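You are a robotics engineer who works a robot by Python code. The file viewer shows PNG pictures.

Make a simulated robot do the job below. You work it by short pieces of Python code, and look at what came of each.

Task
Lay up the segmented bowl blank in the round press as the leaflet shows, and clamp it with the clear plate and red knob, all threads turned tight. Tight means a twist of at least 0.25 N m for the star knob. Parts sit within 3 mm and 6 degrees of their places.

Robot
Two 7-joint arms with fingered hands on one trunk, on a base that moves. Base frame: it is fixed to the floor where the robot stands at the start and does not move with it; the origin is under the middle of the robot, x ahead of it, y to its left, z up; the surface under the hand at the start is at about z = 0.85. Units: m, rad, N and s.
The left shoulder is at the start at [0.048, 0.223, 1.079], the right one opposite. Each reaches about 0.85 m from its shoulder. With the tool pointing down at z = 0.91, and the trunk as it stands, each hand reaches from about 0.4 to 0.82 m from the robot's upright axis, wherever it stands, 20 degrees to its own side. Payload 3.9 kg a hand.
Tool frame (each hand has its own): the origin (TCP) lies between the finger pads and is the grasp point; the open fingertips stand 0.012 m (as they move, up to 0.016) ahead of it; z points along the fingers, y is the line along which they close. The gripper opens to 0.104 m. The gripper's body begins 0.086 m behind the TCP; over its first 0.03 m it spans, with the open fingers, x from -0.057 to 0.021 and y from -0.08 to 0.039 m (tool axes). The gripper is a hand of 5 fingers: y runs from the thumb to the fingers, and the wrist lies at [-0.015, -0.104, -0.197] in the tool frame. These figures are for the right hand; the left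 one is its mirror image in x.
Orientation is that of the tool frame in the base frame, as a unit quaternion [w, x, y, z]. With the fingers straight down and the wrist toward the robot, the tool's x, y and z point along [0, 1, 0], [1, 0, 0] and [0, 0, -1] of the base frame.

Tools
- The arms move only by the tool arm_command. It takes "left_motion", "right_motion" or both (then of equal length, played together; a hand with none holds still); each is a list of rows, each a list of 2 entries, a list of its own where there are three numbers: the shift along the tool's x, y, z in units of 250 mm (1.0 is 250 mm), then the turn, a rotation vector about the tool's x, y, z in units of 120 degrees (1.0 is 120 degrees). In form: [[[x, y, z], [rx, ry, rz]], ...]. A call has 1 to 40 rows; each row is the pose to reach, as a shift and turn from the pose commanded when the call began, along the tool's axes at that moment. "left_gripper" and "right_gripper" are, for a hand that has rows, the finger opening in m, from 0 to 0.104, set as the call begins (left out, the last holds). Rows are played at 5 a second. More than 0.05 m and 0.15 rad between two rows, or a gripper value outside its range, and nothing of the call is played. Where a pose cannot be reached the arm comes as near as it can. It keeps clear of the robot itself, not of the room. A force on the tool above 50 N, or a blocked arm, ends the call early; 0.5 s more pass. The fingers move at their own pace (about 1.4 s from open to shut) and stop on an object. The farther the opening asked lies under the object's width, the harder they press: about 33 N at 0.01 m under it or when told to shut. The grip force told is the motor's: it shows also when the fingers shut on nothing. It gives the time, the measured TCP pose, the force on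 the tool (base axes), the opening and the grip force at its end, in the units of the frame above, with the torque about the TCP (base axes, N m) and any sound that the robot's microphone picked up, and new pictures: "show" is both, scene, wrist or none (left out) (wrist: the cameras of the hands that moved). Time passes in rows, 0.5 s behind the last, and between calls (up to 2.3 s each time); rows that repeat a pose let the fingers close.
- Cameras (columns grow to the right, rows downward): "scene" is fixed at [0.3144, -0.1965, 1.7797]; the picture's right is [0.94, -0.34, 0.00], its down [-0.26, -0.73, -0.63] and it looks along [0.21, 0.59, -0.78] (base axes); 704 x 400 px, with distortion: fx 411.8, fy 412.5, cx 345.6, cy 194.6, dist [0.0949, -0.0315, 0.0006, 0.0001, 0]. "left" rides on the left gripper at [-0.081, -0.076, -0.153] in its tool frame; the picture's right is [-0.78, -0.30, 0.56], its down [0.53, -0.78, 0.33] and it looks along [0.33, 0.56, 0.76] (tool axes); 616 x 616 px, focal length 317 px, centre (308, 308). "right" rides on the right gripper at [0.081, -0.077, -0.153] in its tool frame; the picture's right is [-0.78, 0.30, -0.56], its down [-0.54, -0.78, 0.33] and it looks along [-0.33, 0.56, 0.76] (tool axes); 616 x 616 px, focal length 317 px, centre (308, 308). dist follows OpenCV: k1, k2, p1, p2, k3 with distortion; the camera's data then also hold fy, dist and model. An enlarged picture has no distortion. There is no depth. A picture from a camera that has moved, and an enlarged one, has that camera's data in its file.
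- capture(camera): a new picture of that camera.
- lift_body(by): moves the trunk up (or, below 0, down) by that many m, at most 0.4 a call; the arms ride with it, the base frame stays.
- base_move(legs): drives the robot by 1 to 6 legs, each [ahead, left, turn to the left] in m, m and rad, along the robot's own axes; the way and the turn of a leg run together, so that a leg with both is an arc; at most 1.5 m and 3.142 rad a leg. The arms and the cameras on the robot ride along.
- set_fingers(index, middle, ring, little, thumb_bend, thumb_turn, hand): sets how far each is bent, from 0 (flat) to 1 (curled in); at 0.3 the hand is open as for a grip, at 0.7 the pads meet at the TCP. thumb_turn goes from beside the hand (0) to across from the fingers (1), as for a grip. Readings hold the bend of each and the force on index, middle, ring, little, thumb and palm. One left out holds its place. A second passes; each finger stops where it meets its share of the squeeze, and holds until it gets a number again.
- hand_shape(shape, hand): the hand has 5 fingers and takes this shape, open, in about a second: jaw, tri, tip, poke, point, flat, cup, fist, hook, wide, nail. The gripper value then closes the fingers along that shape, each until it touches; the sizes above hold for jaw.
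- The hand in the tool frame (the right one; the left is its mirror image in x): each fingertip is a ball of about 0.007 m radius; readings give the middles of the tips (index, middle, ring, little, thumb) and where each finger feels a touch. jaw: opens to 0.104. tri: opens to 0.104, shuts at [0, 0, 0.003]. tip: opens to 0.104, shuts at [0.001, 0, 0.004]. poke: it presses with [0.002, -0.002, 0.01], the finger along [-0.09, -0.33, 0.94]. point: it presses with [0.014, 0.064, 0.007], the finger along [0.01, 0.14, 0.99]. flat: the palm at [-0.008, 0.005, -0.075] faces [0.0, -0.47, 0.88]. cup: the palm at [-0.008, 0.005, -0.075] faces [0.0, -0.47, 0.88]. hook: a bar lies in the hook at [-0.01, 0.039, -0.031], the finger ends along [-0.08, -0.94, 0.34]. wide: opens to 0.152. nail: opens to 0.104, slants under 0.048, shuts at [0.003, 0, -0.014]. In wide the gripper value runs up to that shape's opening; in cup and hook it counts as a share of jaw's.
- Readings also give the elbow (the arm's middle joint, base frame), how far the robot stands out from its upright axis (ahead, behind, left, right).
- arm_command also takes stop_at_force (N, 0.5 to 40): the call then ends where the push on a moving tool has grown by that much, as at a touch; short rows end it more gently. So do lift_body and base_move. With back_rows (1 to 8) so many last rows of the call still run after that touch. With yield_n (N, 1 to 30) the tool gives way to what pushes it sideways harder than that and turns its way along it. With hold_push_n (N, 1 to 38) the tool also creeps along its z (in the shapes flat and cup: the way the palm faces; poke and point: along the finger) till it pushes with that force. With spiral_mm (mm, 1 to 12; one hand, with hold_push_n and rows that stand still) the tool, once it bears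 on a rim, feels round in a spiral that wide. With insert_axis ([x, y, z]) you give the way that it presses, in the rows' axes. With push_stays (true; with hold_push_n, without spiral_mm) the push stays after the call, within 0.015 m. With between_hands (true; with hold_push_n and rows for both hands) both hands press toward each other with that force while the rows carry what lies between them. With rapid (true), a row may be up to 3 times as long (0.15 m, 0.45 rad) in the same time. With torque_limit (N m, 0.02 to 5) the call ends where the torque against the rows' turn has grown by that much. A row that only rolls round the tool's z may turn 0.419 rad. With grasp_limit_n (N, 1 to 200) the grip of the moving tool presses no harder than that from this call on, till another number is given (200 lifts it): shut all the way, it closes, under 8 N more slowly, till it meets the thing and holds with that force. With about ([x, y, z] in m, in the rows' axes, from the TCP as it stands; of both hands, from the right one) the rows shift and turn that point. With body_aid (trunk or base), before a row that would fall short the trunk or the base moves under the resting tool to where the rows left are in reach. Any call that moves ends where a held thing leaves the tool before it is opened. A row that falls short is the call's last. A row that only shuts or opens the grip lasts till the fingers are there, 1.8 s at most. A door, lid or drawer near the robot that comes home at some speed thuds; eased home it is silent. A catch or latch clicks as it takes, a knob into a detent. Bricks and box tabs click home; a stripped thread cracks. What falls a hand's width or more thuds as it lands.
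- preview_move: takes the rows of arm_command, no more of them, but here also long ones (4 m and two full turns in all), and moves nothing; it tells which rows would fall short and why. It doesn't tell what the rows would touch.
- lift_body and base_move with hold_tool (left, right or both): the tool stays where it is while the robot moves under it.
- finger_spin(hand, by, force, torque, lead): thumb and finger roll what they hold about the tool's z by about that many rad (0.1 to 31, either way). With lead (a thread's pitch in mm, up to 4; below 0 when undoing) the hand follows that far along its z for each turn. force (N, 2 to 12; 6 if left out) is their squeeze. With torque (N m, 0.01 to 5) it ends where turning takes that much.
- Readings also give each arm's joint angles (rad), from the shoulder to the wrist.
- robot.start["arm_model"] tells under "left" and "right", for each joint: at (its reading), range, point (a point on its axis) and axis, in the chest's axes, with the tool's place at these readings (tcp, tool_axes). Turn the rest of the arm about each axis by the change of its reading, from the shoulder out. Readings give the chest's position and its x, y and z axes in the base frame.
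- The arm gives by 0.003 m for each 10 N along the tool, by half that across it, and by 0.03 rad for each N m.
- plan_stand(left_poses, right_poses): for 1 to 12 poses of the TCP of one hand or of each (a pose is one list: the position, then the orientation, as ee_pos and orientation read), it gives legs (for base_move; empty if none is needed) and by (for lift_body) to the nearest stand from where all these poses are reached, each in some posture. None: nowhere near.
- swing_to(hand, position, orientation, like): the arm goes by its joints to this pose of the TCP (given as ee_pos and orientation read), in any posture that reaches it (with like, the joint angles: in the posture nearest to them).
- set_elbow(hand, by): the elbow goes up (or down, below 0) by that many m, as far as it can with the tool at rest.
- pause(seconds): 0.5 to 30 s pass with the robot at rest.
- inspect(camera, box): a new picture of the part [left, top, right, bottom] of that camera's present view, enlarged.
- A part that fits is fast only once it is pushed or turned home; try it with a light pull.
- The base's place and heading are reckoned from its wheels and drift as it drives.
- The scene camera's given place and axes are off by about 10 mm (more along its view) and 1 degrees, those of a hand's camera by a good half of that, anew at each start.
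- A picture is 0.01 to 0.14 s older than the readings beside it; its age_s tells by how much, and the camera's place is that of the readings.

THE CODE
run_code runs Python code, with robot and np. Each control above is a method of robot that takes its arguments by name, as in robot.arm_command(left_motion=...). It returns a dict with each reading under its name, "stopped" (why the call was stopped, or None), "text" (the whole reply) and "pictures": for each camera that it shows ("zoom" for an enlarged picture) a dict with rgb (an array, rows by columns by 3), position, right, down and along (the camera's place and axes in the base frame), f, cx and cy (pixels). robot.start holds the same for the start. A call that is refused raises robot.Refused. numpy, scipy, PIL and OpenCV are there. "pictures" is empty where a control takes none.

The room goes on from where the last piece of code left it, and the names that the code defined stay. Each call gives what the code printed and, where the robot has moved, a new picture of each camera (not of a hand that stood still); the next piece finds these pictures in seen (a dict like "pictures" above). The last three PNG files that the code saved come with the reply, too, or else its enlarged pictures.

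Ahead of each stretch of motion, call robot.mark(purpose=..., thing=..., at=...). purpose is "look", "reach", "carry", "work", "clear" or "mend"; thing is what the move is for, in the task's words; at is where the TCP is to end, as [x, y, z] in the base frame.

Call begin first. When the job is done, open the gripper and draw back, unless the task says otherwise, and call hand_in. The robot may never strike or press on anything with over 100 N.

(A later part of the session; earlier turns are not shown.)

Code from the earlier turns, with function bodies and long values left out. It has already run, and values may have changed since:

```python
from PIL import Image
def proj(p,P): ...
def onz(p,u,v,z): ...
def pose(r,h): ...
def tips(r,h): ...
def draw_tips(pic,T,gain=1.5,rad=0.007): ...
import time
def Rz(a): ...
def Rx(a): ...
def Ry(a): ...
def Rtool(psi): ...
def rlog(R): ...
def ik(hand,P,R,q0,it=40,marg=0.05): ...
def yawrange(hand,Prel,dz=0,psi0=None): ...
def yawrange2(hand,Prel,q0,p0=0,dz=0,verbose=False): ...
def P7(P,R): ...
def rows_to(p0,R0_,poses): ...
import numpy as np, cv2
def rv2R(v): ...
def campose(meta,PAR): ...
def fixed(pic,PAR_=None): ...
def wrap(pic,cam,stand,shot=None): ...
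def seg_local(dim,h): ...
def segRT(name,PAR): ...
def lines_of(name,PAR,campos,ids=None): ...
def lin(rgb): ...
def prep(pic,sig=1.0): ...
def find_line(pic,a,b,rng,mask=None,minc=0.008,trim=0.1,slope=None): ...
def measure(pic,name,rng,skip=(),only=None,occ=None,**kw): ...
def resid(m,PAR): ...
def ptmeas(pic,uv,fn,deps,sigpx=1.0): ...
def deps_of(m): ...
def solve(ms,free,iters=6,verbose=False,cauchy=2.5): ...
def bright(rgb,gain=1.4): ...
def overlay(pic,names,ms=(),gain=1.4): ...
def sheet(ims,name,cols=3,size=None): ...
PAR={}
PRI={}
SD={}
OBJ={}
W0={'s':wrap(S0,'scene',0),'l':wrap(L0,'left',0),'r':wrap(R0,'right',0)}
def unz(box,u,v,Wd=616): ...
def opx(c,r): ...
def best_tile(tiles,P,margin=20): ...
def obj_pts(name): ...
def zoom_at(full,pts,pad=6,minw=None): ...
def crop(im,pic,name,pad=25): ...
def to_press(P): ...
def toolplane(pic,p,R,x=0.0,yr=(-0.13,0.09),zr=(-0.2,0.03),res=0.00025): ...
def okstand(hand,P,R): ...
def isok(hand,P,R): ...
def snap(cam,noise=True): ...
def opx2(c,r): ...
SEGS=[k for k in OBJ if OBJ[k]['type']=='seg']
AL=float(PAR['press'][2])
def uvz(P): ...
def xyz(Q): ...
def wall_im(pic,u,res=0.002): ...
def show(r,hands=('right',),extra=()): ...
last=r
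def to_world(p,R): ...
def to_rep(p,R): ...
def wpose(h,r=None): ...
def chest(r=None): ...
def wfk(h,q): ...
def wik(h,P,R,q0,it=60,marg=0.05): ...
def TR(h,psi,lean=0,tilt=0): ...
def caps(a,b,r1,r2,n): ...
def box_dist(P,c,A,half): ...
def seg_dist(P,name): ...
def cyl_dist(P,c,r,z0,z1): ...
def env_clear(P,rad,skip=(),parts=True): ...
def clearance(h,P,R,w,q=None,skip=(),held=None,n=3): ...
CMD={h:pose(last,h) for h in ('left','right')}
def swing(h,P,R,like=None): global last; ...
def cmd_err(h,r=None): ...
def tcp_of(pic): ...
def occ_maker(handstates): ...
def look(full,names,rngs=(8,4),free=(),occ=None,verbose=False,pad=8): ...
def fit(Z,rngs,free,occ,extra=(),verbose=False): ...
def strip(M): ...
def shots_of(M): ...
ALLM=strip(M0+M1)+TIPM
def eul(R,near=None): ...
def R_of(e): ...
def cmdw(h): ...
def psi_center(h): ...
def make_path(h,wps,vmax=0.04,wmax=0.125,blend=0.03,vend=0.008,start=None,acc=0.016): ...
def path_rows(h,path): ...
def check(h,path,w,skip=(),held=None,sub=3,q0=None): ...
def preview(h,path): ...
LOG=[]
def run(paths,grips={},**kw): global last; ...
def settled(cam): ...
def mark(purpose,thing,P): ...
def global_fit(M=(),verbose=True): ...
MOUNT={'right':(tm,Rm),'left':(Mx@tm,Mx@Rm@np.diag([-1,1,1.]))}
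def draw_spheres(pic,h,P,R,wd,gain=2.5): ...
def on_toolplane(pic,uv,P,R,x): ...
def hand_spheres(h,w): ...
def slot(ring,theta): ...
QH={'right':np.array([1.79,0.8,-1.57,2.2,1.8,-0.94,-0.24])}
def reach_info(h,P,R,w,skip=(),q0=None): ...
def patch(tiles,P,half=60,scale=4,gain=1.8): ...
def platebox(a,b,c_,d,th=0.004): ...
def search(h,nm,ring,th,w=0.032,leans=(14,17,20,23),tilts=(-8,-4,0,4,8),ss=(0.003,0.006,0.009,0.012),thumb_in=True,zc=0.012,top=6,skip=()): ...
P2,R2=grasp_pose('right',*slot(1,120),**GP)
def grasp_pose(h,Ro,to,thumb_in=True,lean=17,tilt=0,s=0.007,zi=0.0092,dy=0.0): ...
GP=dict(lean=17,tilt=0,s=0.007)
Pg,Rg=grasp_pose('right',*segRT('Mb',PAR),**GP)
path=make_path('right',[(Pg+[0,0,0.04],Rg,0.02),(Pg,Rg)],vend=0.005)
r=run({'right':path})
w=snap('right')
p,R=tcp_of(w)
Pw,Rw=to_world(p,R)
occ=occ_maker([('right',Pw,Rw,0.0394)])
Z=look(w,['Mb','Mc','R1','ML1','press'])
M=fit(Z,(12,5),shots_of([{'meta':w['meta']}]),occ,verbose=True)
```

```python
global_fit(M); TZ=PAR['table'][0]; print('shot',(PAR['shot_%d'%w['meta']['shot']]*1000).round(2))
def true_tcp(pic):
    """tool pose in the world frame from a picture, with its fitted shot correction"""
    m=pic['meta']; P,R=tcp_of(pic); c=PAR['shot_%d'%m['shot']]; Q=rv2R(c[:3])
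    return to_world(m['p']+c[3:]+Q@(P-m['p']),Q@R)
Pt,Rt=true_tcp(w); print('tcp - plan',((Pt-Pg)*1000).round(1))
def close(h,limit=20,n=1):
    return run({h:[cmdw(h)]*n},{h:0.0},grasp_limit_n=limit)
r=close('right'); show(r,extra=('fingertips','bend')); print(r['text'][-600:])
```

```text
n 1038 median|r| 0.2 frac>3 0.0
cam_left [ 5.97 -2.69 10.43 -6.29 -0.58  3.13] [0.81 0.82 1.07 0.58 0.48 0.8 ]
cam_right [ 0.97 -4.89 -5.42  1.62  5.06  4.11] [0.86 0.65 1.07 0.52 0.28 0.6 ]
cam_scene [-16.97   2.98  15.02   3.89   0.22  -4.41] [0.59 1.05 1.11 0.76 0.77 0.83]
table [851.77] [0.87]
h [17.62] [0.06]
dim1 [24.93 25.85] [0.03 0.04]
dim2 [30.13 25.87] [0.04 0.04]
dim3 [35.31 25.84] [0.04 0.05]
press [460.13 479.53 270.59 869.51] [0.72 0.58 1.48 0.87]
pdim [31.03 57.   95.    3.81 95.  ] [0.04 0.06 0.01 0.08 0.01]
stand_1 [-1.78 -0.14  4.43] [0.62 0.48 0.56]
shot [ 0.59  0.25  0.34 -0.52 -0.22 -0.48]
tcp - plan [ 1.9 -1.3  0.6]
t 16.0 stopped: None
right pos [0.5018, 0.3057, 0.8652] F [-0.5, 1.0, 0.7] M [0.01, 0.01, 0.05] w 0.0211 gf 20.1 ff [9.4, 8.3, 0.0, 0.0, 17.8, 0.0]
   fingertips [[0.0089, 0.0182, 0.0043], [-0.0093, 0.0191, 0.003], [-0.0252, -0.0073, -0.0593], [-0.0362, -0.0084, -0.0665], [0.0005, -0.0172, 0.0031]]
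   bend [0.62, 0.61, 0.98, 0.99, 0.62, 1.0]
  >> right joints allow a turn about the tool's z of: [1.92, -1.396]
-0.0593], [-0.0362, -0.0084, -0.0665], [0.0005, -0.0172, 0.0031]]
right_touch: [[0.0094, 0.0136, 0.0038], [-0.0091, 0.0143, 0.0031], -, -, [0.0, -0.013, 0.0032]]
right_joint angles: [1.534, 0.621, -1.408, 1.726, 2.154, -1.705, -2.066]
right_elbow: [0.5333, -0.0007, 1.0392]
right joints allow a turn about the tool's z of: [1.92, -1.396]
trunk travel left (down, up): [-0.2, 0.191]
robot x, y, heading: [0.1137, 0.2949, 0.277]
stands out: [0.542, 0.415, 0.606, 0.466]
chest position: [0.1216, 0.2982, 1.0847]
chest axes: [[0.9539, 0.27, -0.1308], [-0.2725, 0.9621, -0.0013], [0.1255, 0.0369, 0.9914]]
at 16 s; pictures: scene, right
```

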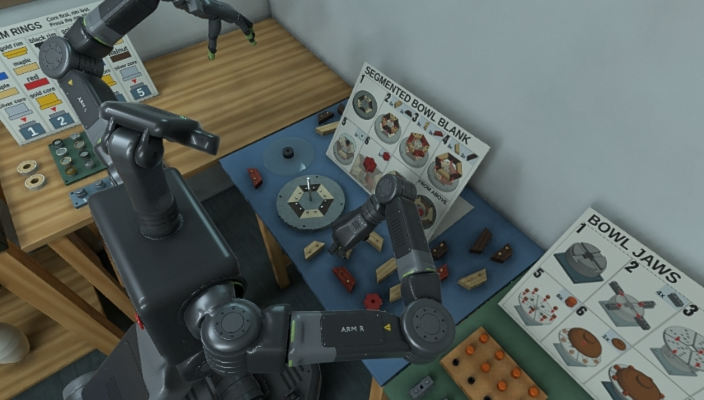

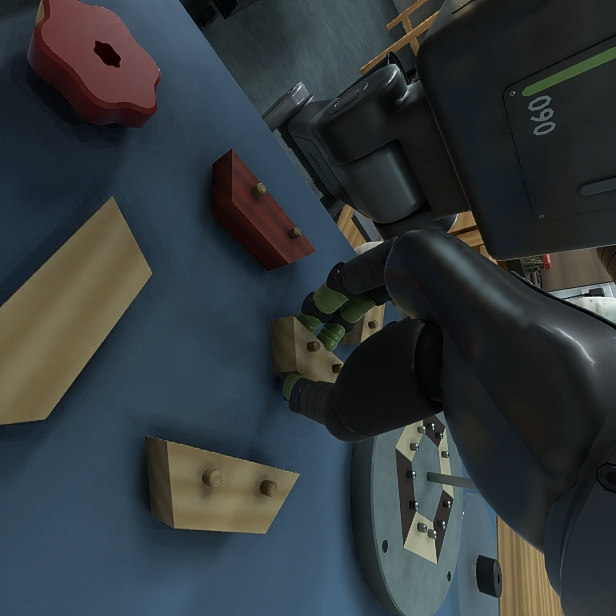

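```python
src6=r'''
def segRT(name,PAR):
    o=OBJ[name]; v=PAR['o_'+name]
    if o.get('held') is not None:
        p,R=campose(o['held'],PAR)
        return R@rv2R(v[3:6])@o['R0'], p+R@v[:3]
    if len(v)==6:
        return rv2R(v[3:6])@o['R0'], v[:3].copy()
    z=PAR['table'][0] if o['level']<0 else PAR['press'][3]+o['level']*PAR['h'][0]
    return Rz(v[2]-np.pi/2), np.array([v[0],v[1],z])
def deps_of(m):
    me=m['meta']; d=['cam_'+me['cam'],'shot_%s'%me['shot']]
    if me['cam']!='scene': d.append('stand_%d'%me['stand'])
    if m['kind']=='pt': return d+list(m['deps'])
    o=OBJ[m['name']]
    if o['type']=='press': return d+['press','pdim']
    if o.get('held') is not None: d+=['shot_%s'%o['held']['shot']]
    return d+['o_'+m['name'],'table','press','h','dim%d'%o['ring']]
NARCH=[0]
def archive(name):
    NARCH[0]+=1; new='%s@%d'%(name,NARCH[0]); OBJ[new]=dict(OBJ[name]); PAR['o_'+new]=PAR['o_'+name].copy()
    for m in ALLM:
        if m.get('name')==name: m['name']=new
    PRI.pop('o_'+name,None)
def newshot(pic,sr=0.0015,stt=0.0006):
    k='shot_%d'%pic['meta']['shot']; PRI[k]=(np.zeros(6),[sr]*3+[stt]*3); return k
def view(h,width,others=()):
    w=snap(h); k=newshot(w)
    for n in SEGS:
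        if OBJ[n].get('held') is not None and OBJ[n]['held']['cam']==h: OBJ[n]['held']=w['meta']
    occ=occ_maker([(h,*to_world(*tcp_of(w)),width)]+list(others))
    return w,k,occ
def visible(w,names,maxd=0.42,n=5):
    fp=fixed(w); out=[]
    for nm in names:
        c=obj_pts(nm).mean(0); d=c-fp['position']
        if d@fp['along']<0.05: continue
        uv=proj(fp,c)
        if 30<uv[0]<586 and 30<uv[1]<586 and np.linalg.norm(d)<maxd and not (uv[0]>400 and 240<uv[1]<480): out.append((np.linalg.norm(d),nm))
    return [nm for d,nm in sorted(out)[:n]]
def take_hold(h,name,width=0.023):
    w,k,occ=view(h,width)
    old=PAR['o_'+name].copy(); archive(name)
    Z=look(w,visible(w,[n for n in SEGS if n!=name and OBJ[n].get('held') is None]+['press'],n=4)); Mo=fit(Z,(12,5),[k],occ,verbose=True) if Z else []
    Zp=look(w,[name]); M=fit(Zp,(25,10,4),['o_'+name],occ,verbose=True)
    Ro,to=segRT(name,PAR); print('moved by grip (along,across,deg)',(Ro.T@np.r_[PAR['o_'+name][:2]-old[:2],0]*1000).round(2)[:2],np.degrees(PAR['o_'+name][2]-old[2]).round(2))
    p,R=campose(w['meta'],PAR)
    OBJ[name].update(held=w['meta'],R0=R.T@Ro); v=np.r_[R.T@(to-p),0,0,0]; PAR['o_'+name]=v.copy()
    M=fit(Zp,(6,3),['o_'+name],occ); R2,t2=segRT(name,PAR)
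    print('free fit - table fit',((t2-to)*1000).round(2),np.degrees(rlog(R2@Ro.T)).round(2),'sd',(SD['o_'+name]*1000).round(2),'res',np.abs(resid(M[0],PAR)).max().round(1))
    OBJ[name]['free0']=PAR['o_'+name].copy(); OBJ[name]['tab0']=v.copy()
    sheet([overlay(z,[n],M+Mo,2) for n,z in Zp+Z[:2]],'a.png',3,size=500)
    return w,Mo
'''
exec(src6)
w,Mo=take_hold('right','Mb')
```

```text
[('ML1', 'r', 4, 0.9), ('Mc', 'r', 7, 0.6), ('R1', 'r', 8, 1.2), ('Ma', 'r', 3, 1.2)]
[('Mb', 'r', 6, 2.2)]
moved by grip (along,across,deg) [-0.35 -0.11] 1.81
free fit - table fit [ 0.91 -0.66  0.61] [-0.26 -2.01  0.48] sd [ 0.24  0.19  0.72 10.73 11.22  4.52] res 0.3
at 16 s; pictures: a.png
```

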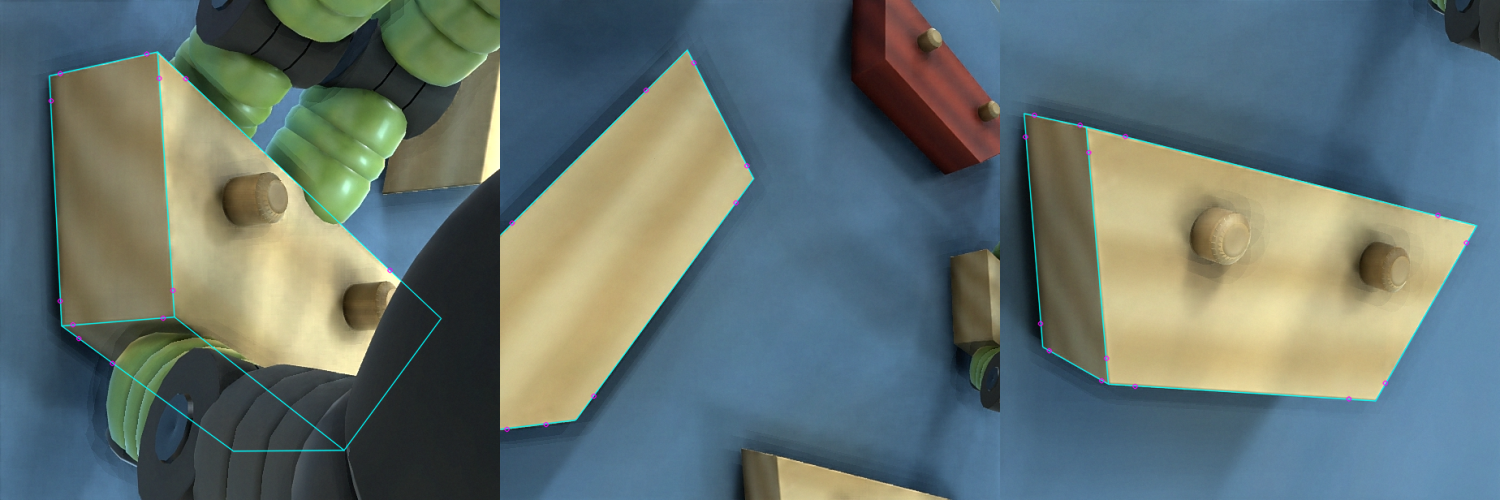

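```python
QH['left']=QH['right'].copy()
def cam_at(h,P,R):
    t,Rm=MOUNT[h]; return dict(position=P+R@t,right=R@Rm[:,0],down=R@Rm[:,1],along=R@Rm[:,2],f=316.6,cx=308,cy=308)
Po=xyz([0.67,0.60,1.01]); Ro_=TR('left',-90)
c=cam_at('left',Po,Ro_); print(proj(c,obj_pts('press')).round()[::3], [ (n,proj(c,obj_pts(n).mean(0)).round()) for n in ('W3','ML3','Mf','WL3')])
ok,q1,sw,cl=reach_info('left',Po,Ro_,0.104); print(ok,q1,sw,cl)
q0=np.array(last['left_joint angles']); P0=wpose('left')[0]
for s in np.linspace(0,1,9):
    T,Rt,pts=wfk('left',q0+(q1-q0)*s); dd=(Po-P0)/np.linalg.norm(Po-P0); e=T-P0
    print('   ',uvz(T).round(2),'elbow',uvz(pts[3]).round(2),round(np.linalg.norm(e-dd*np.clip(e@dd,0,np.linalg.norm(Po-P0))),2),clearance('left',T,Rt,0.104,q0+(q1-q0)*s,n=1))
print('rim leaflet',[uvz(onz(fixed(W0['s']),*p,z)).round(2) for p,z in (((21,145),0.853),((149,75),0.853),((108,0),1.05))])
```

```text
[[323. 197.]
 [374. 214.]
 [423. 148.]
 [370. 132.]
 [324. 186.]] [('W3', array([295., 458.])), ('ML3', array([293., 400.])), ('Mf', array([215., 460.])), ('WL3', array([246., 457.]))]
True [ 1.88  1.07 -1.43  1.32  2.21 -1.68 -1.19] sw 0.523 [(118.2, 'leaflet'), (126.6, 'hub'), (141.5, 'W3'), (142.8, 'plate')]
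    [0.58 0.69 1.15] elbow [0.23 0.79 1.19] 0.0 [(209.6, 'table')]
    [0.57 0.72 1.12] elbow [0.22 0.79 1.15] 0.04 [(197.3, 'table')]
    [0.57 0.73 1.08] elbow [0.23 0.8  1.12] 0.07 [(183.6, 'table')]
    [0.57 0.72 1.05] elbow [0.25 0.8  1.09] 0.09 [(170.4, 'table')]
    [0.59 0.7  1.02] elbow [0.27 0.8  1.07] 0.09 [(154.8, 'table')]
    [0.61 0.68 1.  ] elbow [0.31 0.79 1.06] 0.08 [(138.9, 'table')]
    [0.63 0.65 1.  ] elbow [0.34 0.78 1.07] 0.05 [(125.1, 'hub')]
    [0.65 0.62 1.  ] elbow [0.37 0.77 1.08] 0.03 [(119.7, 'hub')]
    [0.67 0.6  1.01] elbow [0.4  0.75 1.11] 0.0 [(118.6, 'leaflet')]
rim leaflet [array([-0.01,  1.04,  0.85]), array([0.42, 1.16, 0.85]), array([0.42, 1.33, 1.05])]
at 16 s; pictures: none, as the robot has not moved
```

```python
src7=r'''
def inhand(h,name,w):
    """piece pose in the (true) tool frame"""
    Pt,Rt=true_tcp(w); Ro,to=segRT(name,PAR); return Rt.T@Ro,Rt.T@(to-Pt)
def tool_for(Rt_,tt_,ih):
    R=Rt_@ih[0].T; return tt_-R@ih[1],R
def held_pts(name,ih):
    V=seg_local(PAR['dim%d'%OBJ[name]['ring']],PAR['h'][0]); pts=[]
    for i in range(4):
        for b in (0,4):
            for t in np.linspace(0,1,10,endpoint=False): pts.append(V[b+i]*(1-t)+V[b+(i+1)%4]*t)
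    return np.array(pts)@ih[0].T+ih[1]
def slot_off(ring,th,out=0.0,up=0.0):
    R,t=slot(ring,th); return R,t-R[:,1]*out+[0,0,up]
'''
exec(src7)
PAR['o_Mb']=0.5*(OBJ['Mb']['free0']+OBJ['Mb']['tab0'])
ih=inhand('right','Mb',w); print(ih[1].round(4))
P0,R0_=cmdw('right')
Ph,Rh=tool_for(*slot_off(1,120,0.006,0.014),ih); Pv,Rv=tool_for(*slot_off(1,120,0.016,0.035),ih)
path=make_path('right',[(P0+[0,0,0.05],R0_,0.03),(Pv,Rv,0.02),(Ph,Rh)],vend=0.005)
print(len(path),check('right',path,0.024,held=held_pts('Mb',ih),skip=('table','held-table')),preview('right',path))
```

```text
[-0.0044  0.0014  0.0166]
13 ([(-0.1, 'held-post', 8), (1.4, 'post', 8), (13.4, 'held-Ma', 0), (14.0, 'held-press', 12), (16.1, 'press', 12)], 'ikfail 0', array([ 1.76,  0.29, -1.61,  1.94,  1.66, -0.81, -0.52])) every row is in reach
at 16 s; pictures: scene
```

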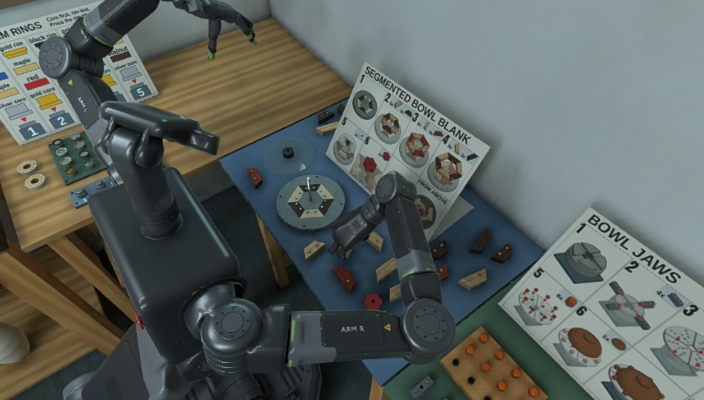

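```python
Pv0,Rv0=tool_for(*slot_off(1,165,0.035,0.035),ih); Pv,Rv=tool_for(*slot_off(1,125,0.02,0.035),ih)
path=make_path('right',[(P0+[0,0,0.05],R0_,0.03),(Pv0,Rv0,0.04),(Pv,Rv,0.02),(Ph,Rh)],vend=0.005)
ck=check('right',path,0.024,held=held_pts('Mb',ih),skip=('table','held-table')); print(len(path),ck,preview('right',path))
assert ck[0][0][0]>6
mark('carry','small maple segment',Ph)
r=run({'right':path}); show(r,extra=('fingertips',)); print(cmd_err('right'))
mark('reach','small walnut segment',Po)
r=robot.hand_shape(shape='tri',hand='left'); last=r
r=swing('left',Po,Ro_,q1); show(r,('left','right'),extra=('joint angles',)); print(cmd_err('right'),cmd_err('left'))
```

```text
15 ([(8.7, 'post', 14), (13.2, 'held-Ma', 1), (14.0, 'held-press', 14), (16.1, 'press', 14), (22.8, 'R1', 0)], 'ikfail 0', array([ 1.79,  0.29, -1.63,  1.94,  1.68, -0.79, -0.52])) every row is in reach
t 19.4 stopped: None
right pos [0.4212, 0.506, 0.8979] F [0.3, -0.4, -0.8] M [-0.05, 0.01, 0.0] w 0.0211 gf 20.1 ff [9.8, 8.3, 0.0, 0.1, 18.1, 0.0]
   fingertips [[0.0089, 0.0182, 0.0043], [-0.0095, 0.0182, 0.0029], [-0.0248, -0.0045, -0.0664], [-0.0368, -0.0052, -0.0708], [0.0005, -0.0172, 0.0031]]
  >> right joints allow a turn about the tool's z of: [2.793, -2.967]
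(array([ 0.2, -1.3, -0.2]), array([ 4.9, -0.1,  4.9]))
t 23.9 stopped: None
left pos [0.4886, 0.7585, 1.0095] F [0.5, 0.3, -0.4] M [0.01, 0.02, -0.01] w 0.1022 gf 0.0 ff [0.0, 0.0, 0.0, 0.0, 0.1, 0.0]
   joint angles [1.831, 1.068, -1.33, 1.323, 2.176, -1.71, -1.161]
right pos [0.4211, 0.5064, 0.898] F [0.3, -0.1, -0.9] M [-0.01, 0.02, 0.0] w 0.0215 gf 19.5 ff [9.6, 9.1, 0.0, 0.0, 18.7, 0.1]
   joint angles [1.824, 0.298, -1.649, 1.95, 1.702, -0.763, -0.527]
(array([ 0.1, -0.9, -0.1]), array([ 3.3, -0.7,  2.8])) (array([ 0.3,  1.3, -0.5]), array([-6.2,  1.2,  0.7]))
at 24 s; pictures: scene, right, left
```

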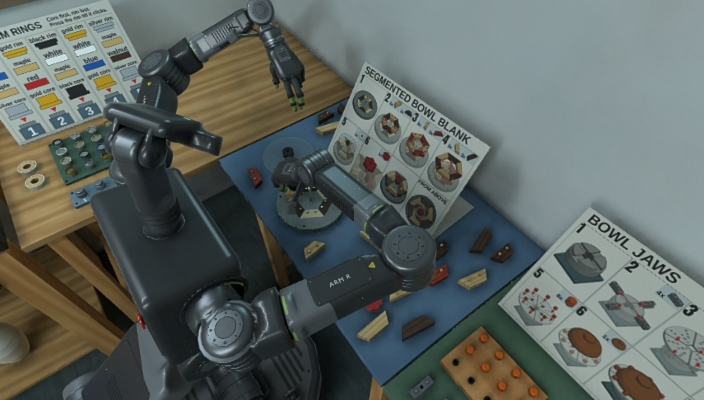

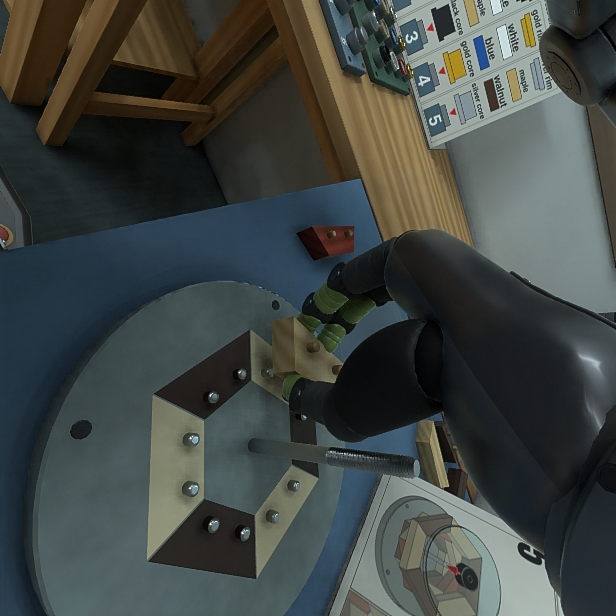

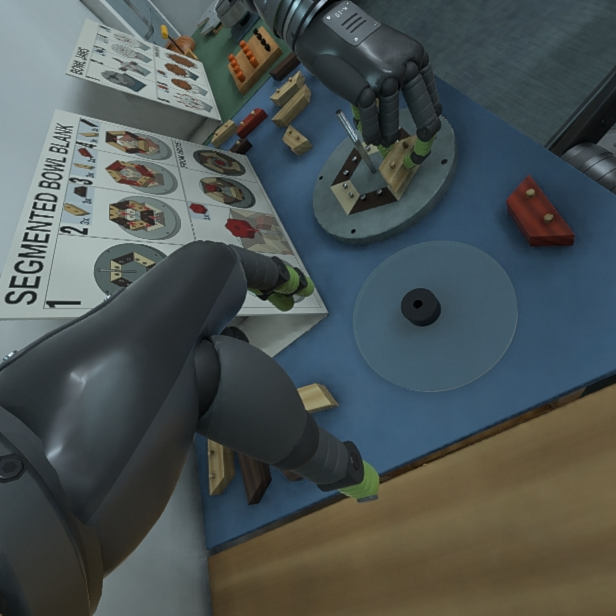

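```python
src8=r'''
def hstate(h,w): return (h,*to_world(*tcp_of(w)),last[h+'_grip_width']+(0.003 if last[h+'_gripper_force']>3 else 0))
def views(hs):
    W={h:view(h,0.03)[0] for h in hs}
    occ=occ_maker([hstate(h,W[h]) for h in hs]); return W,occ
def static_names(w,n=4,maxd=0.45):
    return visible(w,[k for k in SEGS if OBJ[k].get('held') is None],maxd=maxd,n=n)
def locate(W,occ,name=None,n=4,prior=(0.001,0.03),rngs=(14,6,3),press=True,maxd=0.45):
    Zs=[];Zp=[]
    for h,w in W.items():
        Zs+=look(w,(['press'] if press else [])+static_names(w,n,maxd))
        if name: Zp+=look(w,[name])
    ks=['shot_%d'%w['meta']['shot'] for w in W.values() if w['meta']['shot'] is not None]
    Ms=fit(Zs,rngs,ks,occ,verbose=True)
    print('shots',[(PAR[k]*1000).round(1).tolist() for k in ks])
    Mp=[]
    if name:
        v0=PAR['o_'+name].copy(); PRI['o_'+name]=(v0,[prior[0]]*3+[prior[1]]*3)
        Mp=fit(Zp,(12,6,3),['o_'+name],occ,verbose=True); solve(Ms+Mp,ks+['o_'+name],3)
        print('inhand change',((PAR['o_'+name]-v0)*1000).round(2),'sd',(SD['o_'+name]*1000).round(2))
    return Zs,Ms,Zp,Mp
def vs_slot(name,ring,th):
    Ro,to=segRT(name,PAR); Rs,ts=slot(ring,th); d=Rs.T@(to-ts); a=np.degrees(rlog(Rs.T@Ro))
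    return 'along %.2f out %.2f up %.2f mm; roll %.2f pitch %.2f yaw %.2f deg'%(d[0]*1000,-d[1]*1000,d[2]*1000,*a)
'''
exec(src8)
W,occ=views(['right','left'])
Zs,Ms,Zp,Mp=locate(W,occ,'Mb')
print(vs_slot('Mb',1,120)); print('free0',OBJ['Mb']['free0']*1000,'\ntab0',OBJ['Mb']['tab0']*1000,'\nnow',PAR['o_Mb']*1000)
sheet([overlay(z,[n],Ms+Mp,1.8) for n,z in Zp+[x for x in Zs if x[0]=='press']],'a.png',2)
```

```text
[('press', 'r', 18, 2.8), ('R3', 'r', 6, 0.3), ('press', 'l', 15, 3.0), ('R3', 'l', 8, 1.9), ('W3', 'l', 1, 0.6), ('ML3', 'l', 6, 0.7), ('WL3', 'l', 5, 0.5)]
shots [[0.0, -0.5, -0.1, -0.5, -0.8, 0.1], [1.1, -1.6, -0.7, 1.5, 0.9, -0.6]]
[('Mb', 'r', 5, 0.3), ('Mb', 'l', 5, 0.7)]
inhand change [  0.09   0.35  -0.47 -13.25  17.64   4.81] sd [0.1  0.07 0.14 4.79 4.18 3.87]
along -1.03 out 4.19 up 15.12 mm; roll -0.51 pitch 0.94 yaw -0.72 deg
free0 [ -6.2503699   36.55879371 196.0746744   -8.45847614 -32.05491406
 -15.06339323] 
tab0 [ -5.98755617  36.66027387 197.32243312   0.           0.
   0.        ] 
now [ -6.02915862  36.96271361 196.2308846  -17.4786806    1.61254603
  -2.72232777]
at 24 s; pictures: a.png
```

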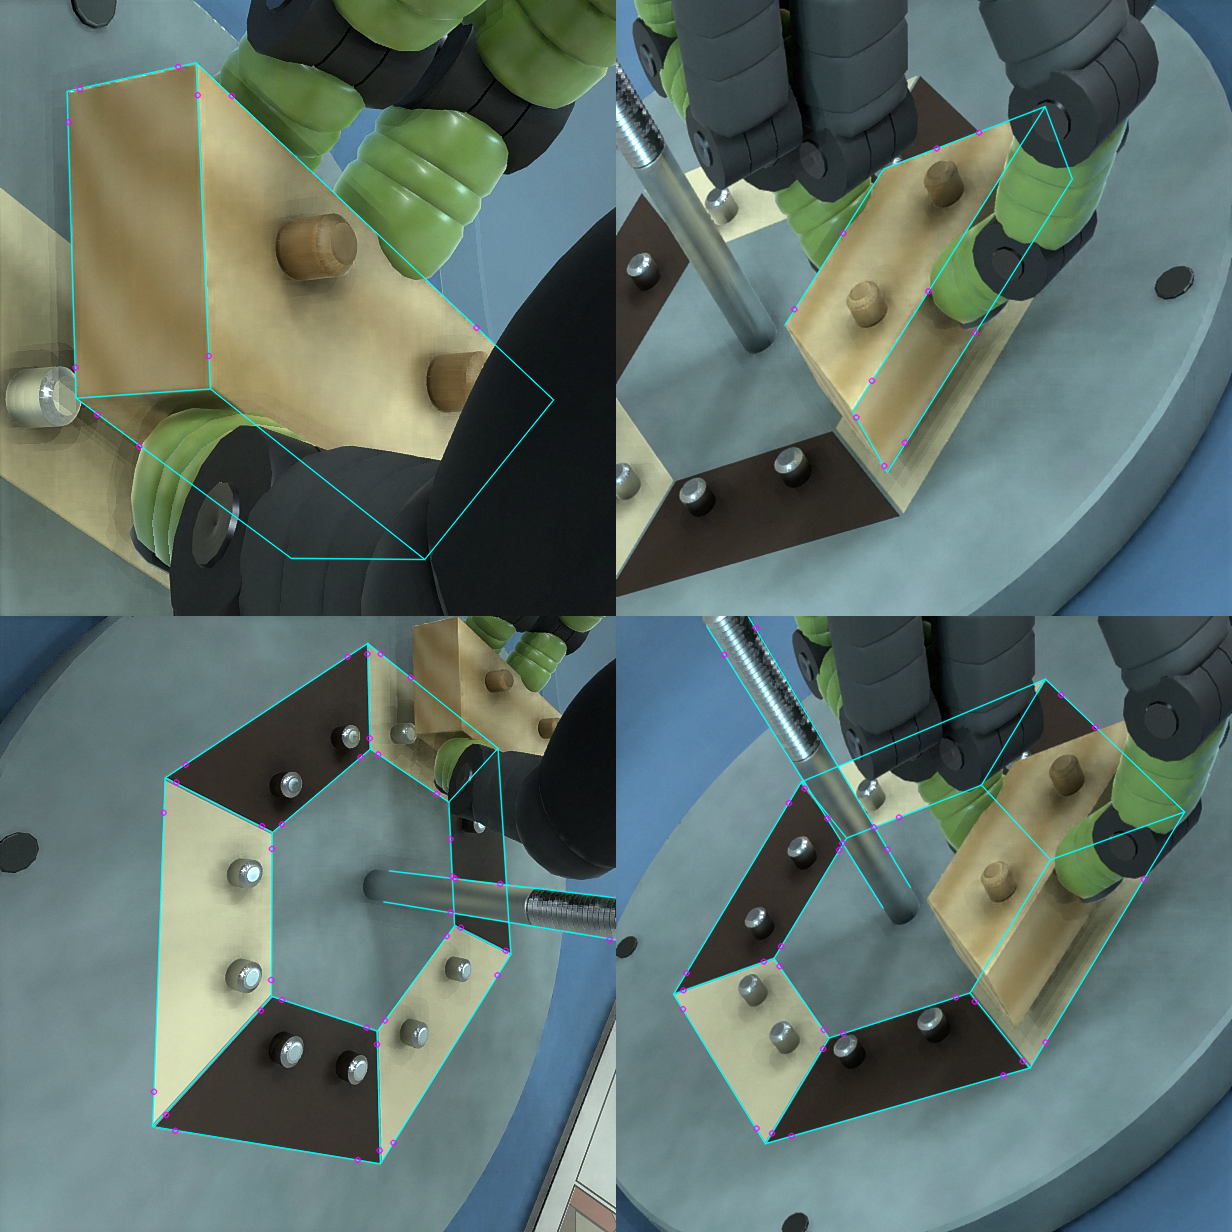

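```python
src9=r'''
def cmd_for(h,name,Rt_,tt_):
    """command that brings the held piece from its measured pose to the wanted one"""
    Ro,to=segRT(name,PAR); P,R=cmdw(h); D=Rt_@Ro.T
    return D@(P-to)+tt_,D@R
'''
exec(src9)
global_fit(Ms,False); TZ=PAR['table'][0]; solve(Ms+Mp,['o_Mb'],3); print(vs_slot('Mb',1,120))
Pa,Ra=cmd_for('right','Mb',*slot_off(1,120,0,0.009))
path=make_path('right',[(Pa,Ra)],vend=0.003,acc=0.004)
mark('carry','small maple segment',Pa-[0,0,0.009])
r=run({'right':path}); show(r); time.sleep(1.5)
W,occ=views(['right','left']); Zs,Ms,Zp,Mp=locate(W,occ,'Mb'); print(vs_slot('Mb',1,120))
sheet([overlay(z,[n],Ms+Mp,1.8) for n,z in Zp],'a.png',2)
```

```text
along -1.04 out 4.20 up 15.15 mm; roll -0.52 pitch 0.93 yaw -0.76 deg
t 25.0 stopped: None
right pos [0.4237, 0.5041, 0.8916] F [-0.3, 0.0, -1.1] M [0.03, 0.01, 0.02] w 0.0215 gf 20.0 ff [9.7, 9.1, 0.0, 0.0, 18.8, 0.0]
  >> right joints allow a turn about the tool's z of: [2.967, -2.793]
[('press', 'r', 16, 2.7), ('R3', 'r', 6, 0.6), ('press', 'l', 14, 3.3), ('R3', 'l', 8, 1.7), ('W3', 'l', 0, None), ('ML3', 'l', 6, 0.8), ('WL3', 'l', 5, 0.5)]
shots [[0.2, -0.7, -0.2, 0.3, -0.2, -0.6], [0.8, -1.4, -1.6, 0.1, -0.6, -1.2]]
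[('Mb', 'r', 6, 1.0), ('Mb', 'l', 5, 0.5)]
inhand change [0.04 0.03 0.07 0.77 2.41 1.62] sd [0.1  0.07 0.15 4.24 4.23 3.65]
along 0.79 out -0.81 up 8.12 mm; roll 0.21 pitch 0.03 yaw -0.28 deg
at 25 s; pictures: scene, right, a.png
```

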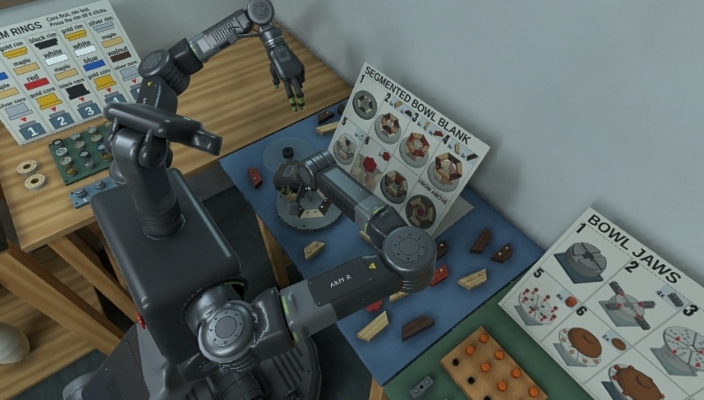

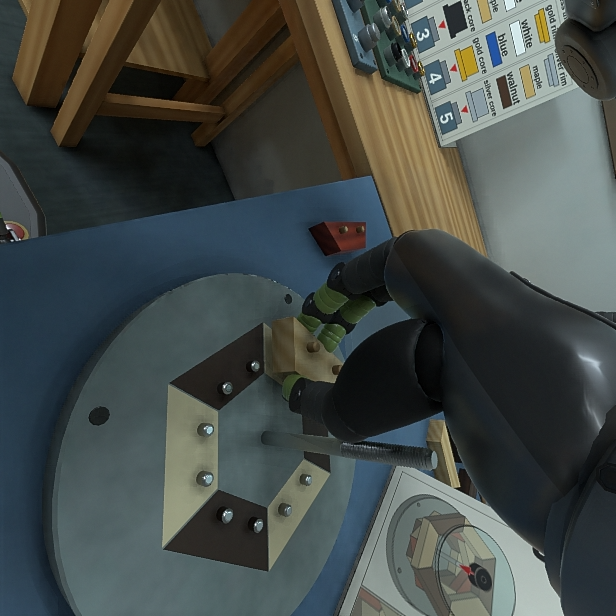

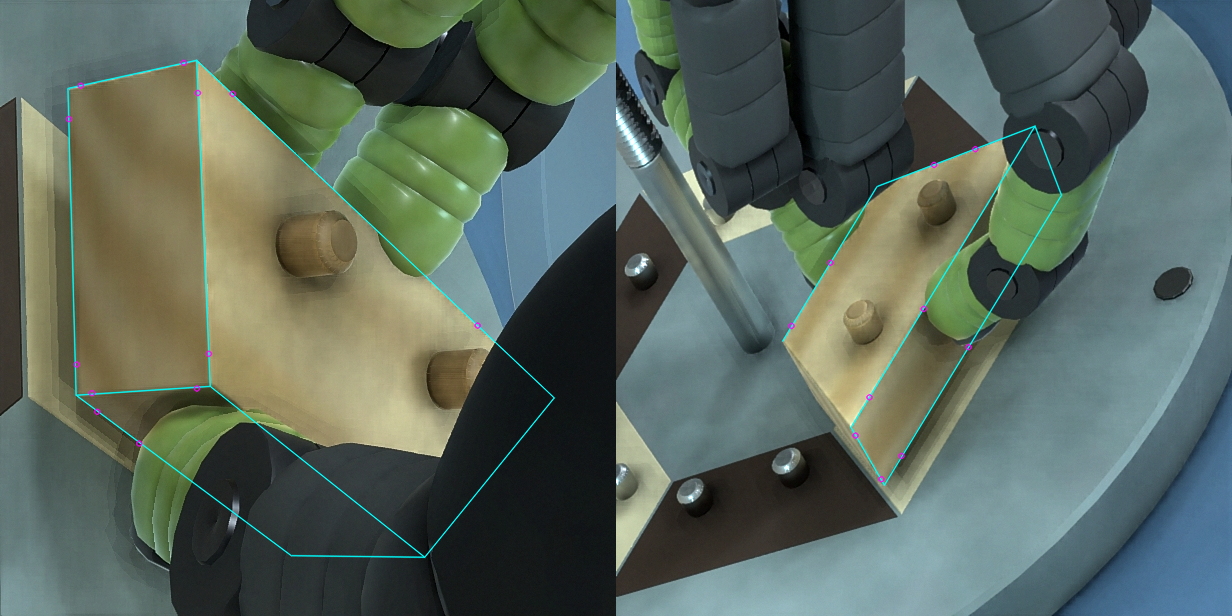

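```python
def track_err(h,w):
    P,R=true_tcp(w); Pc,Rc=cmdw(h); Pr,Rr=to_world(*tcp_of(w)); return 'true-cmd',((P-Pc)*1000).round(2),(rlog(R@Rc.T)*1000).round(1),'pic-cmd',((Pr-Pc)*1000).round(2),(rlog(Rr@Rc.T)*1000).round(1),'read-cmd',cmd_err(h)
print(track_err('right',W['right'])); print(track_err('left',W['left']))
W,occ=views(['right','left']); Zs,Ms,Zp,Mp=locate(W,occ,'Mb'); print(vs_slot('Mb',1,120))
print(track_err('right',W['right'])); print(track_err('left',W['left']))
for k in sorted(PAR):
    if k.startswith('shot') and k in shots_of(ALLM): print(k,(PAR[k]*1000).round(2))
print(PAR['cam_left']*1000,PAR['cam_right']*1000,PAR['press'],PAR['table'])
# pin height
z=[z for n,z in Zs if n=='press'][0]; Image.fromarray(overlay(z,['press'],gain=1.8)).save('a.png')
```

```text
('true-cmd', array([ 1.33, -1.16, -0.06]), array([-1. , -2.2, -0.2]), 'pic-cmd', array([ 0.95, -0.97,  0.44]), array([-1.3, -1.5,  0. ]), 'read-cmd', (array([ 0.3,  0.3, -0.5]), array([ 1.4, -3.4, -0.1])))
('true-cmd', array([ 1.55,  1.14, -2.11]), array([-4.8,  2.8,  0.8]), 'pic-cmd', array([ 1.27,  1.76, -1.01]), array([-5.6,  4.1,  2.4]), 'read-cmd', (array([ 0.5,  0.8, -1. ]), array([-6.2,  1.2,  4.6])))
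[('press', 'r', 16, 2.7), ('R3', 'r', 6, 0.6), ('press', 'l', 14, 3.4), ('R3', 'l', 8, 1.7), ('W3', 'l', 0, None), ('ML3', 'l', 6, 0.8), ('WL3', 'l', 5, 0.5)]
shots [[0.2, -0.7, -0.2, 0.3, -0.2, -0.6], [0.8, -1.3, -1.6, 0.1, -0.6, -1.2]]
[('Mb', 'r', 6, 0.7), ('Mb', 'l', 5, 0.5)]
inhand change [ 0.01  0.01 -0.    0.05 -0.04 -0.68] sd [0.1  0.07 0.15 4.27 4.29 3.79]
along 0.77 out -0.81 up 8.13 mm; roll 0.23 pitch 0.05 yaw -0.25 deg
('true-cmd', array([ 1.34, -1.16, -0.06]), array([-1. , -2.2, -0.1]), 'pic-cmd', array([ 0.95, -0.97,  0.44]), array([-1.3, -1.5,  0. ]), 'read-cmd', (array([ 0.3,  0.3, -0.5]), array([ 1.4, -3.4, -0.1])))
('true-cmd', array([ 1.55,  1.14, -2.11]), array([-4.8,  2.8,  0.8]), 'pic-cmd', array([ 1.27,  1.76, -1.01]), array([-5.6,  4.1,  2.4]), 'read-cmd', (array([ 0.5,  0.8, -1. ]), array([-6.2,  1.2,  4.6])))
shot_1 [ 1.18  0.84 -0.39 -0.17  0.25 -0.09]
shot_2 [-0.11  0.64 -0.88 -0.09  0.   -0.22]
shot_3 [ 0.76 -1.63  0.28  0.55  0.08  0.02]
shot_4 [ 0.26 -0.3   0.84  0.31 -0.19  0.29]
shot_6 [ 0.63  0.44  0.51 -0.63 -0.06 -0.54]
shot_8 [ 0.32 -0.14  0.3  -0.62 -0.73  0.06]
shot_9 [ 1.03 -0.93 -0.68  0.72  0.37 -0.58]
[ 5.22320627 -2.86583613  9.52139064 -6.5848963  -0.05435767  2.75933229] [ 1.74827892 -5.49585726 -6.36356558  1.59303304  5.11423396  3.7983599 ] [0.45947104 0.48008203 0.2721044  0.86950412] [0.8517765]
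at 25 s; pictures: a.png
```

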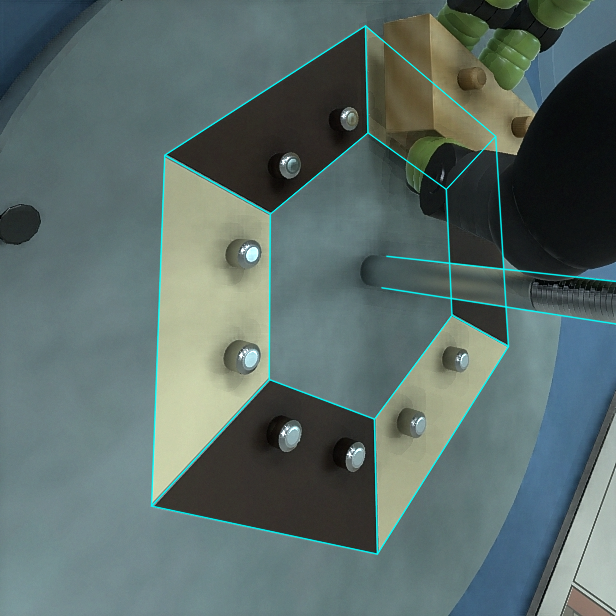

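```python
Pa,Ra=cmd_for('right','Mb',*slot_off(1,120,0,0.0078)); Pb,Rb=cmd_for('right','Mb',*slot_off(1,120,0,-0.0012))
path=[(Pa,Ra)]+[(Pa+(Pb-Pa)*t,Ra) for t in np.linspace(0,1,5)[1:]]
mark('carry','small maple segment',Pb)
r=run({'right':path},stop_at_force=5); show(r)
W,occ=views(['right','left']); Zs,Ms,Zp,Mp=locate(W,occ,'Mb'); print(vs_slot('Mb',1,120)); print(track_err('right',W['right']))
sheet([overlay(z,[n],Ms+Mp,1.8) for n,z in Zp],'a.png',2)
```

```text
t 26.4 stopped: None
right pos [0.4241, 0.5056, 0.8825] F [-1.6, -0.9, -0.2] M [0.01, 0.0, 0.01] w 0.0215 gf 19.6 ff [9.9, 9.1, 0.0, 0.1, 19.0, 0.1]
  >> right joints allow a turn about the tool's z of: [2.967, -2.793]
[('press', 'r', 14, 2.7), ('R3', 'r', 6, 0.6), ('press', 'l', 11, 0.7), ('R3', 'l', 8, 1.4), ('W3', 'l', 0, None), ('ML3', 'l', 6, 1.0), ('WL3', 'l', 5, 0.4)]
shots [[1.2, -0.7, -0.2, -0.3, 0.4, -0.3], [0.8, -1.3, -1.5, 0.2, -0.6, -1.2]]
[('Mb', 'r', 5, 0.8), ('Mb', 'l', 4, 0.7)]
inhand change [-0.05 -0.09 -0.1  -0.24 -1.69  3.25] sd [0.14 0.1  0.15 5.38 5.26 4.58]
along -0.43 out 0.35 up 0.41 mm; roll -0.24 pitch -0.43 yaw -0.35 deg
('true-cmd', array([ 1.54, -0.47,  1.53]), array([-1.7,  3.4, -4.2]), 'pic-cmd', array([ 1.75, -1.04,  1.66]), array([-3. ,  4.1, -4. ]), 'read-cmd', (array([ 0.7,  0.8, -0.3]), array([-0.8,  4.2, -6. ])))
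at 26 s; pictures: scene, right, a.png
```

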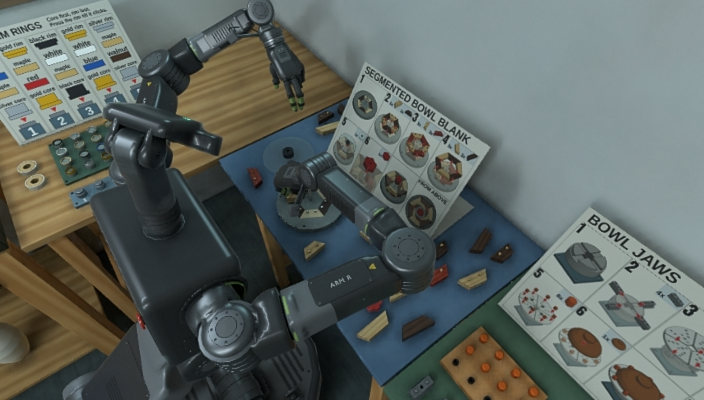

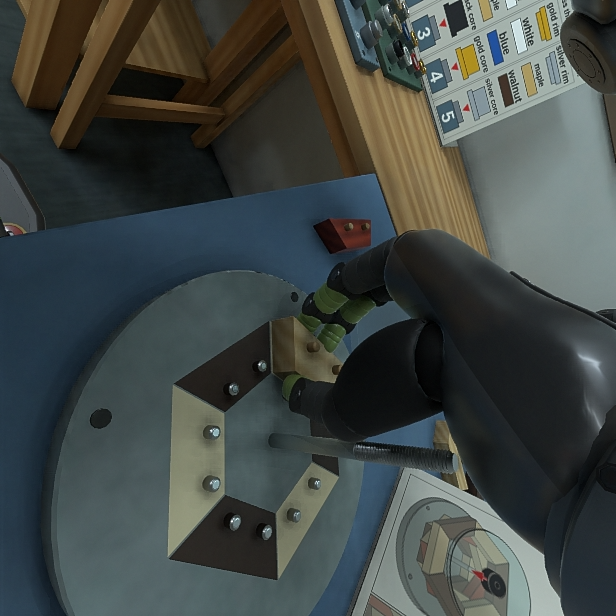

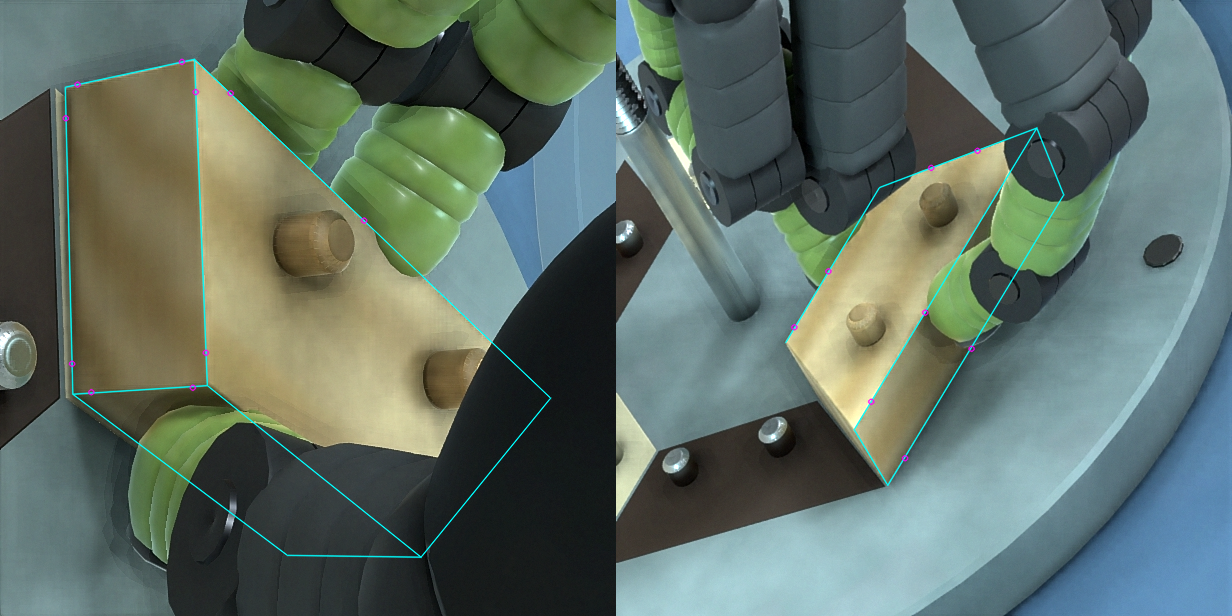

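```python
P0,R0_=cmdw('right')
mark('work','small maple segment',P0-[0,0,0.001])
r=run({'right':[(P0-[0,0,0.0015],R0_),(P0-[0,0,0.003],R0_)]},stop_at_force=6); show(r)
W,occ=views(['right','left']); Zs,Ms,Zp,Mp=locate(W,occ,'Mb'); print(vs_slot('Mb',1,120)); print(track_err('right',W['right']))
sheet([overlay(z,[n],Ms+Mp,1.8) for n,z in Zp],'a.png',2)
```

```text
t 27.0 stopped: None
right pos [0.4245, 0.5055, 0.8829] F [-0.4, -1.3, 5.3] M [-0.03, 0.01, 0.0] w 0.0216 gf 20.1 ff [10.1, 9.2, 0.1, 0.0, 20.0, 0.0]
  >> right joints allow a turn about the tool's z of: [2.967, -2.793]
[('press', 'r', 14, 2.4), ('R3', 'r', 6, 0.5), ('press', 'l', 12, 1.7), ('R3', 'l', 8, 1.4), ('W3', 'l', 0, None), ('ML3', 'l', 6, 0.8), ('WL3', 'l', 5, 0.4)]
shots [[0.5, 0.2, -1.1, 0.8, -0.6, -0.3], [0.8, -1.2, -1.5, 0.2, -0.6, -1.2]]
[('Mb', 'r', 6, 0.9), ('Mb', 'l', 5, 3.0)]
inhand change [ 0.29  0.06 -0.36 -5.34 -0.77 -3.48] sd [0.1  0.07 0.15 4.35 4.38 3.69]
along -0.44 out 0.30 up 0.17 mm; roll 0.02 pitch -0.02 yaw -0.45 deg
('true-cmd', array([ 1.43, -0.44,  3.82]), array([ 2. ,  1.1, -4.3]), 'pic-cmd', array([0.44, 0.13, 4.09]), array([ 1.6,  0.9, -3.3]), 'read-cmd', (array([1.1, 0.7, 3.1]), array([ 2.4,  0.9, -3.4])))
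at 27 s; pictures: scene, a.png
```

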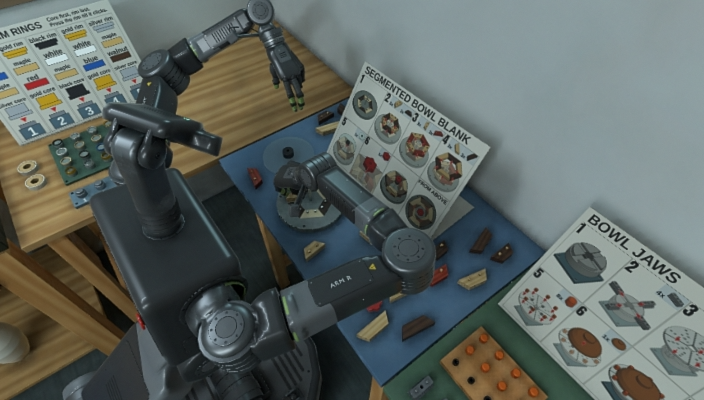

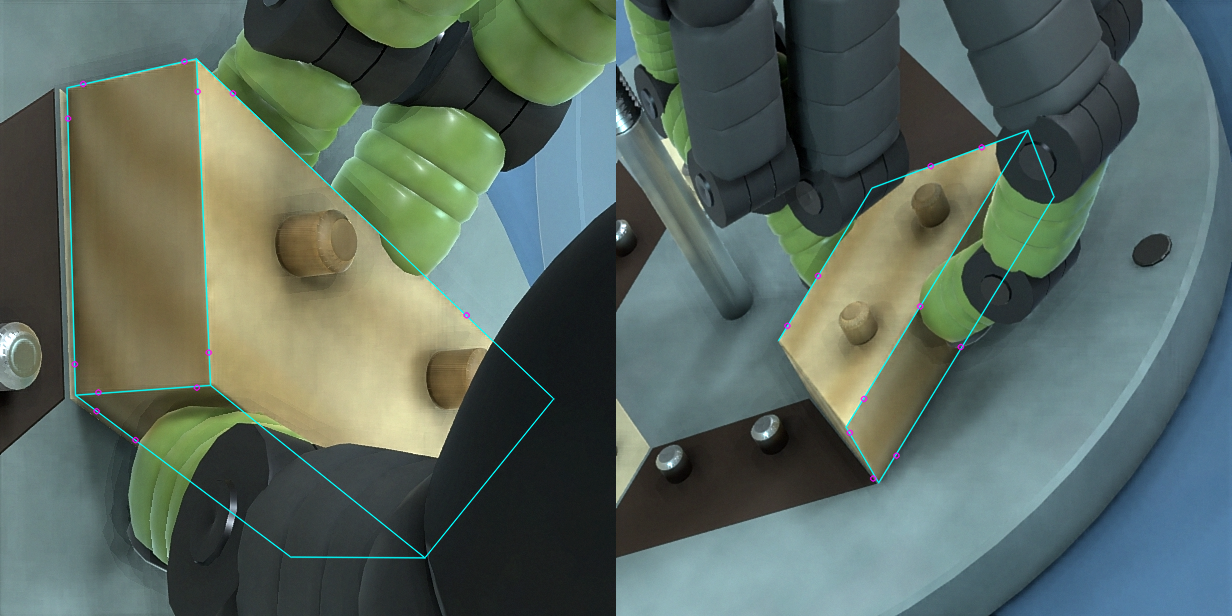

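```python
src10=r'''
def set_placed(name,ring,th):
    Ro,to=segRT(name,PAR); OBJ[name].update(held=None,level=ring-1,slot=(ring,th)); PRI.pop('o_'+name,None)
    PAR['o_'+name]=np.array([to[0],to[1],np.arctan2(Ro[1,1],Ro[0,1])])
def retreat_wps(h,ring,th,ztop=None):
    P,R=cmdw(h); o=-slot(ring,th)[0][:,1]
    zt=PAR['press'][3]+0.094+0.028 if ztop is None else ztop
    a=P+[0,0,0.026]+0.002*o; b=P+0.02*o; b[2]=max(zt,a[2]+0.02)
    return [(P+[0,0,0.004],R),],[(a,R,0.008),(b,R,0.025)]
def leave(h,name,ring,th,goal,open_to=0.034,go=True,thing=None,vias=(),minc=1.0,vend=0.008):
    first,wps=retreat_wps(h,ring,th)
    path=first+make_path(h,wps+list(vias)+list(goal),start=first[-1],vend=vend)
    ck=check(h,path,open_to,skip=('press',name)); pv=preview(h,path); print(len(path),ck,pv)
    if go:
        assert ck[0][0][0]>minc and pv.startswith('every')
        mark('clear',thing or NAME[name],goal[-1][0]); r=run({h:path},{h:open_to}); show(r,(h,),extra=('joint angles',))
    return path
NAME={k:{1:'small ',2:'middle ',3:'large '}[OBJ[k]['ring']]+{'M':'maple','W':'walnut','R':'red'}[k[0]]+' segment' for k in SEGS}
'''
exec(src10)
# single view against stereo
v=PAR['o_Mb'].copy(); PRI.pop('o_Mb'); solve(Mp[:1],['o_Mb'],4); print('single',vs_slot('Mb',1,120)); PAR['o_Mb']=v
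global_fit(Ms,False)
set_placed('Mb',1,120)
WAIT={'right':(xyz([0.66,0.06,1.01]),TR('right',90)),'left':(Po,Ro_)}
path=leave('right','Mb',1,120,[WAIT['right']],minc=0.5)
```

```text
single along -0.37 out 0.42 up 0.15 mm; roll -0.36 pitch -0.14 yaw -0.24 deg
15 ([(4.0, 'post', 0), (17.1, 'table', 0), (74.0, 'plate', 0), (80.7, 'R3', 0), (102.1, 'Ma', 0)], 'ikfail 0', array([ 1.93,  0.94, -1.47,  1.63,  2.2 , -1.4 , -0.82])) every row is in reach
t 31.0 stopped: None
right pos [0.6214, 0.2323, 1.0114] F [1.1, 0.2, 0.5] M [-0.03, 0.01, -0.04] w 0.0332 gf 0.1 ff [0.1, 0.0, 0.0, 0.0, 0.1, 0.0]
   joint angles [1.92, 0.949, -1.459, 1.634, 2.192, -1.401, -0.824]
  >> right joints allow a turn about the tool's z of: [4.014, -2.094]
at 31 s; pictures: scene, right
```

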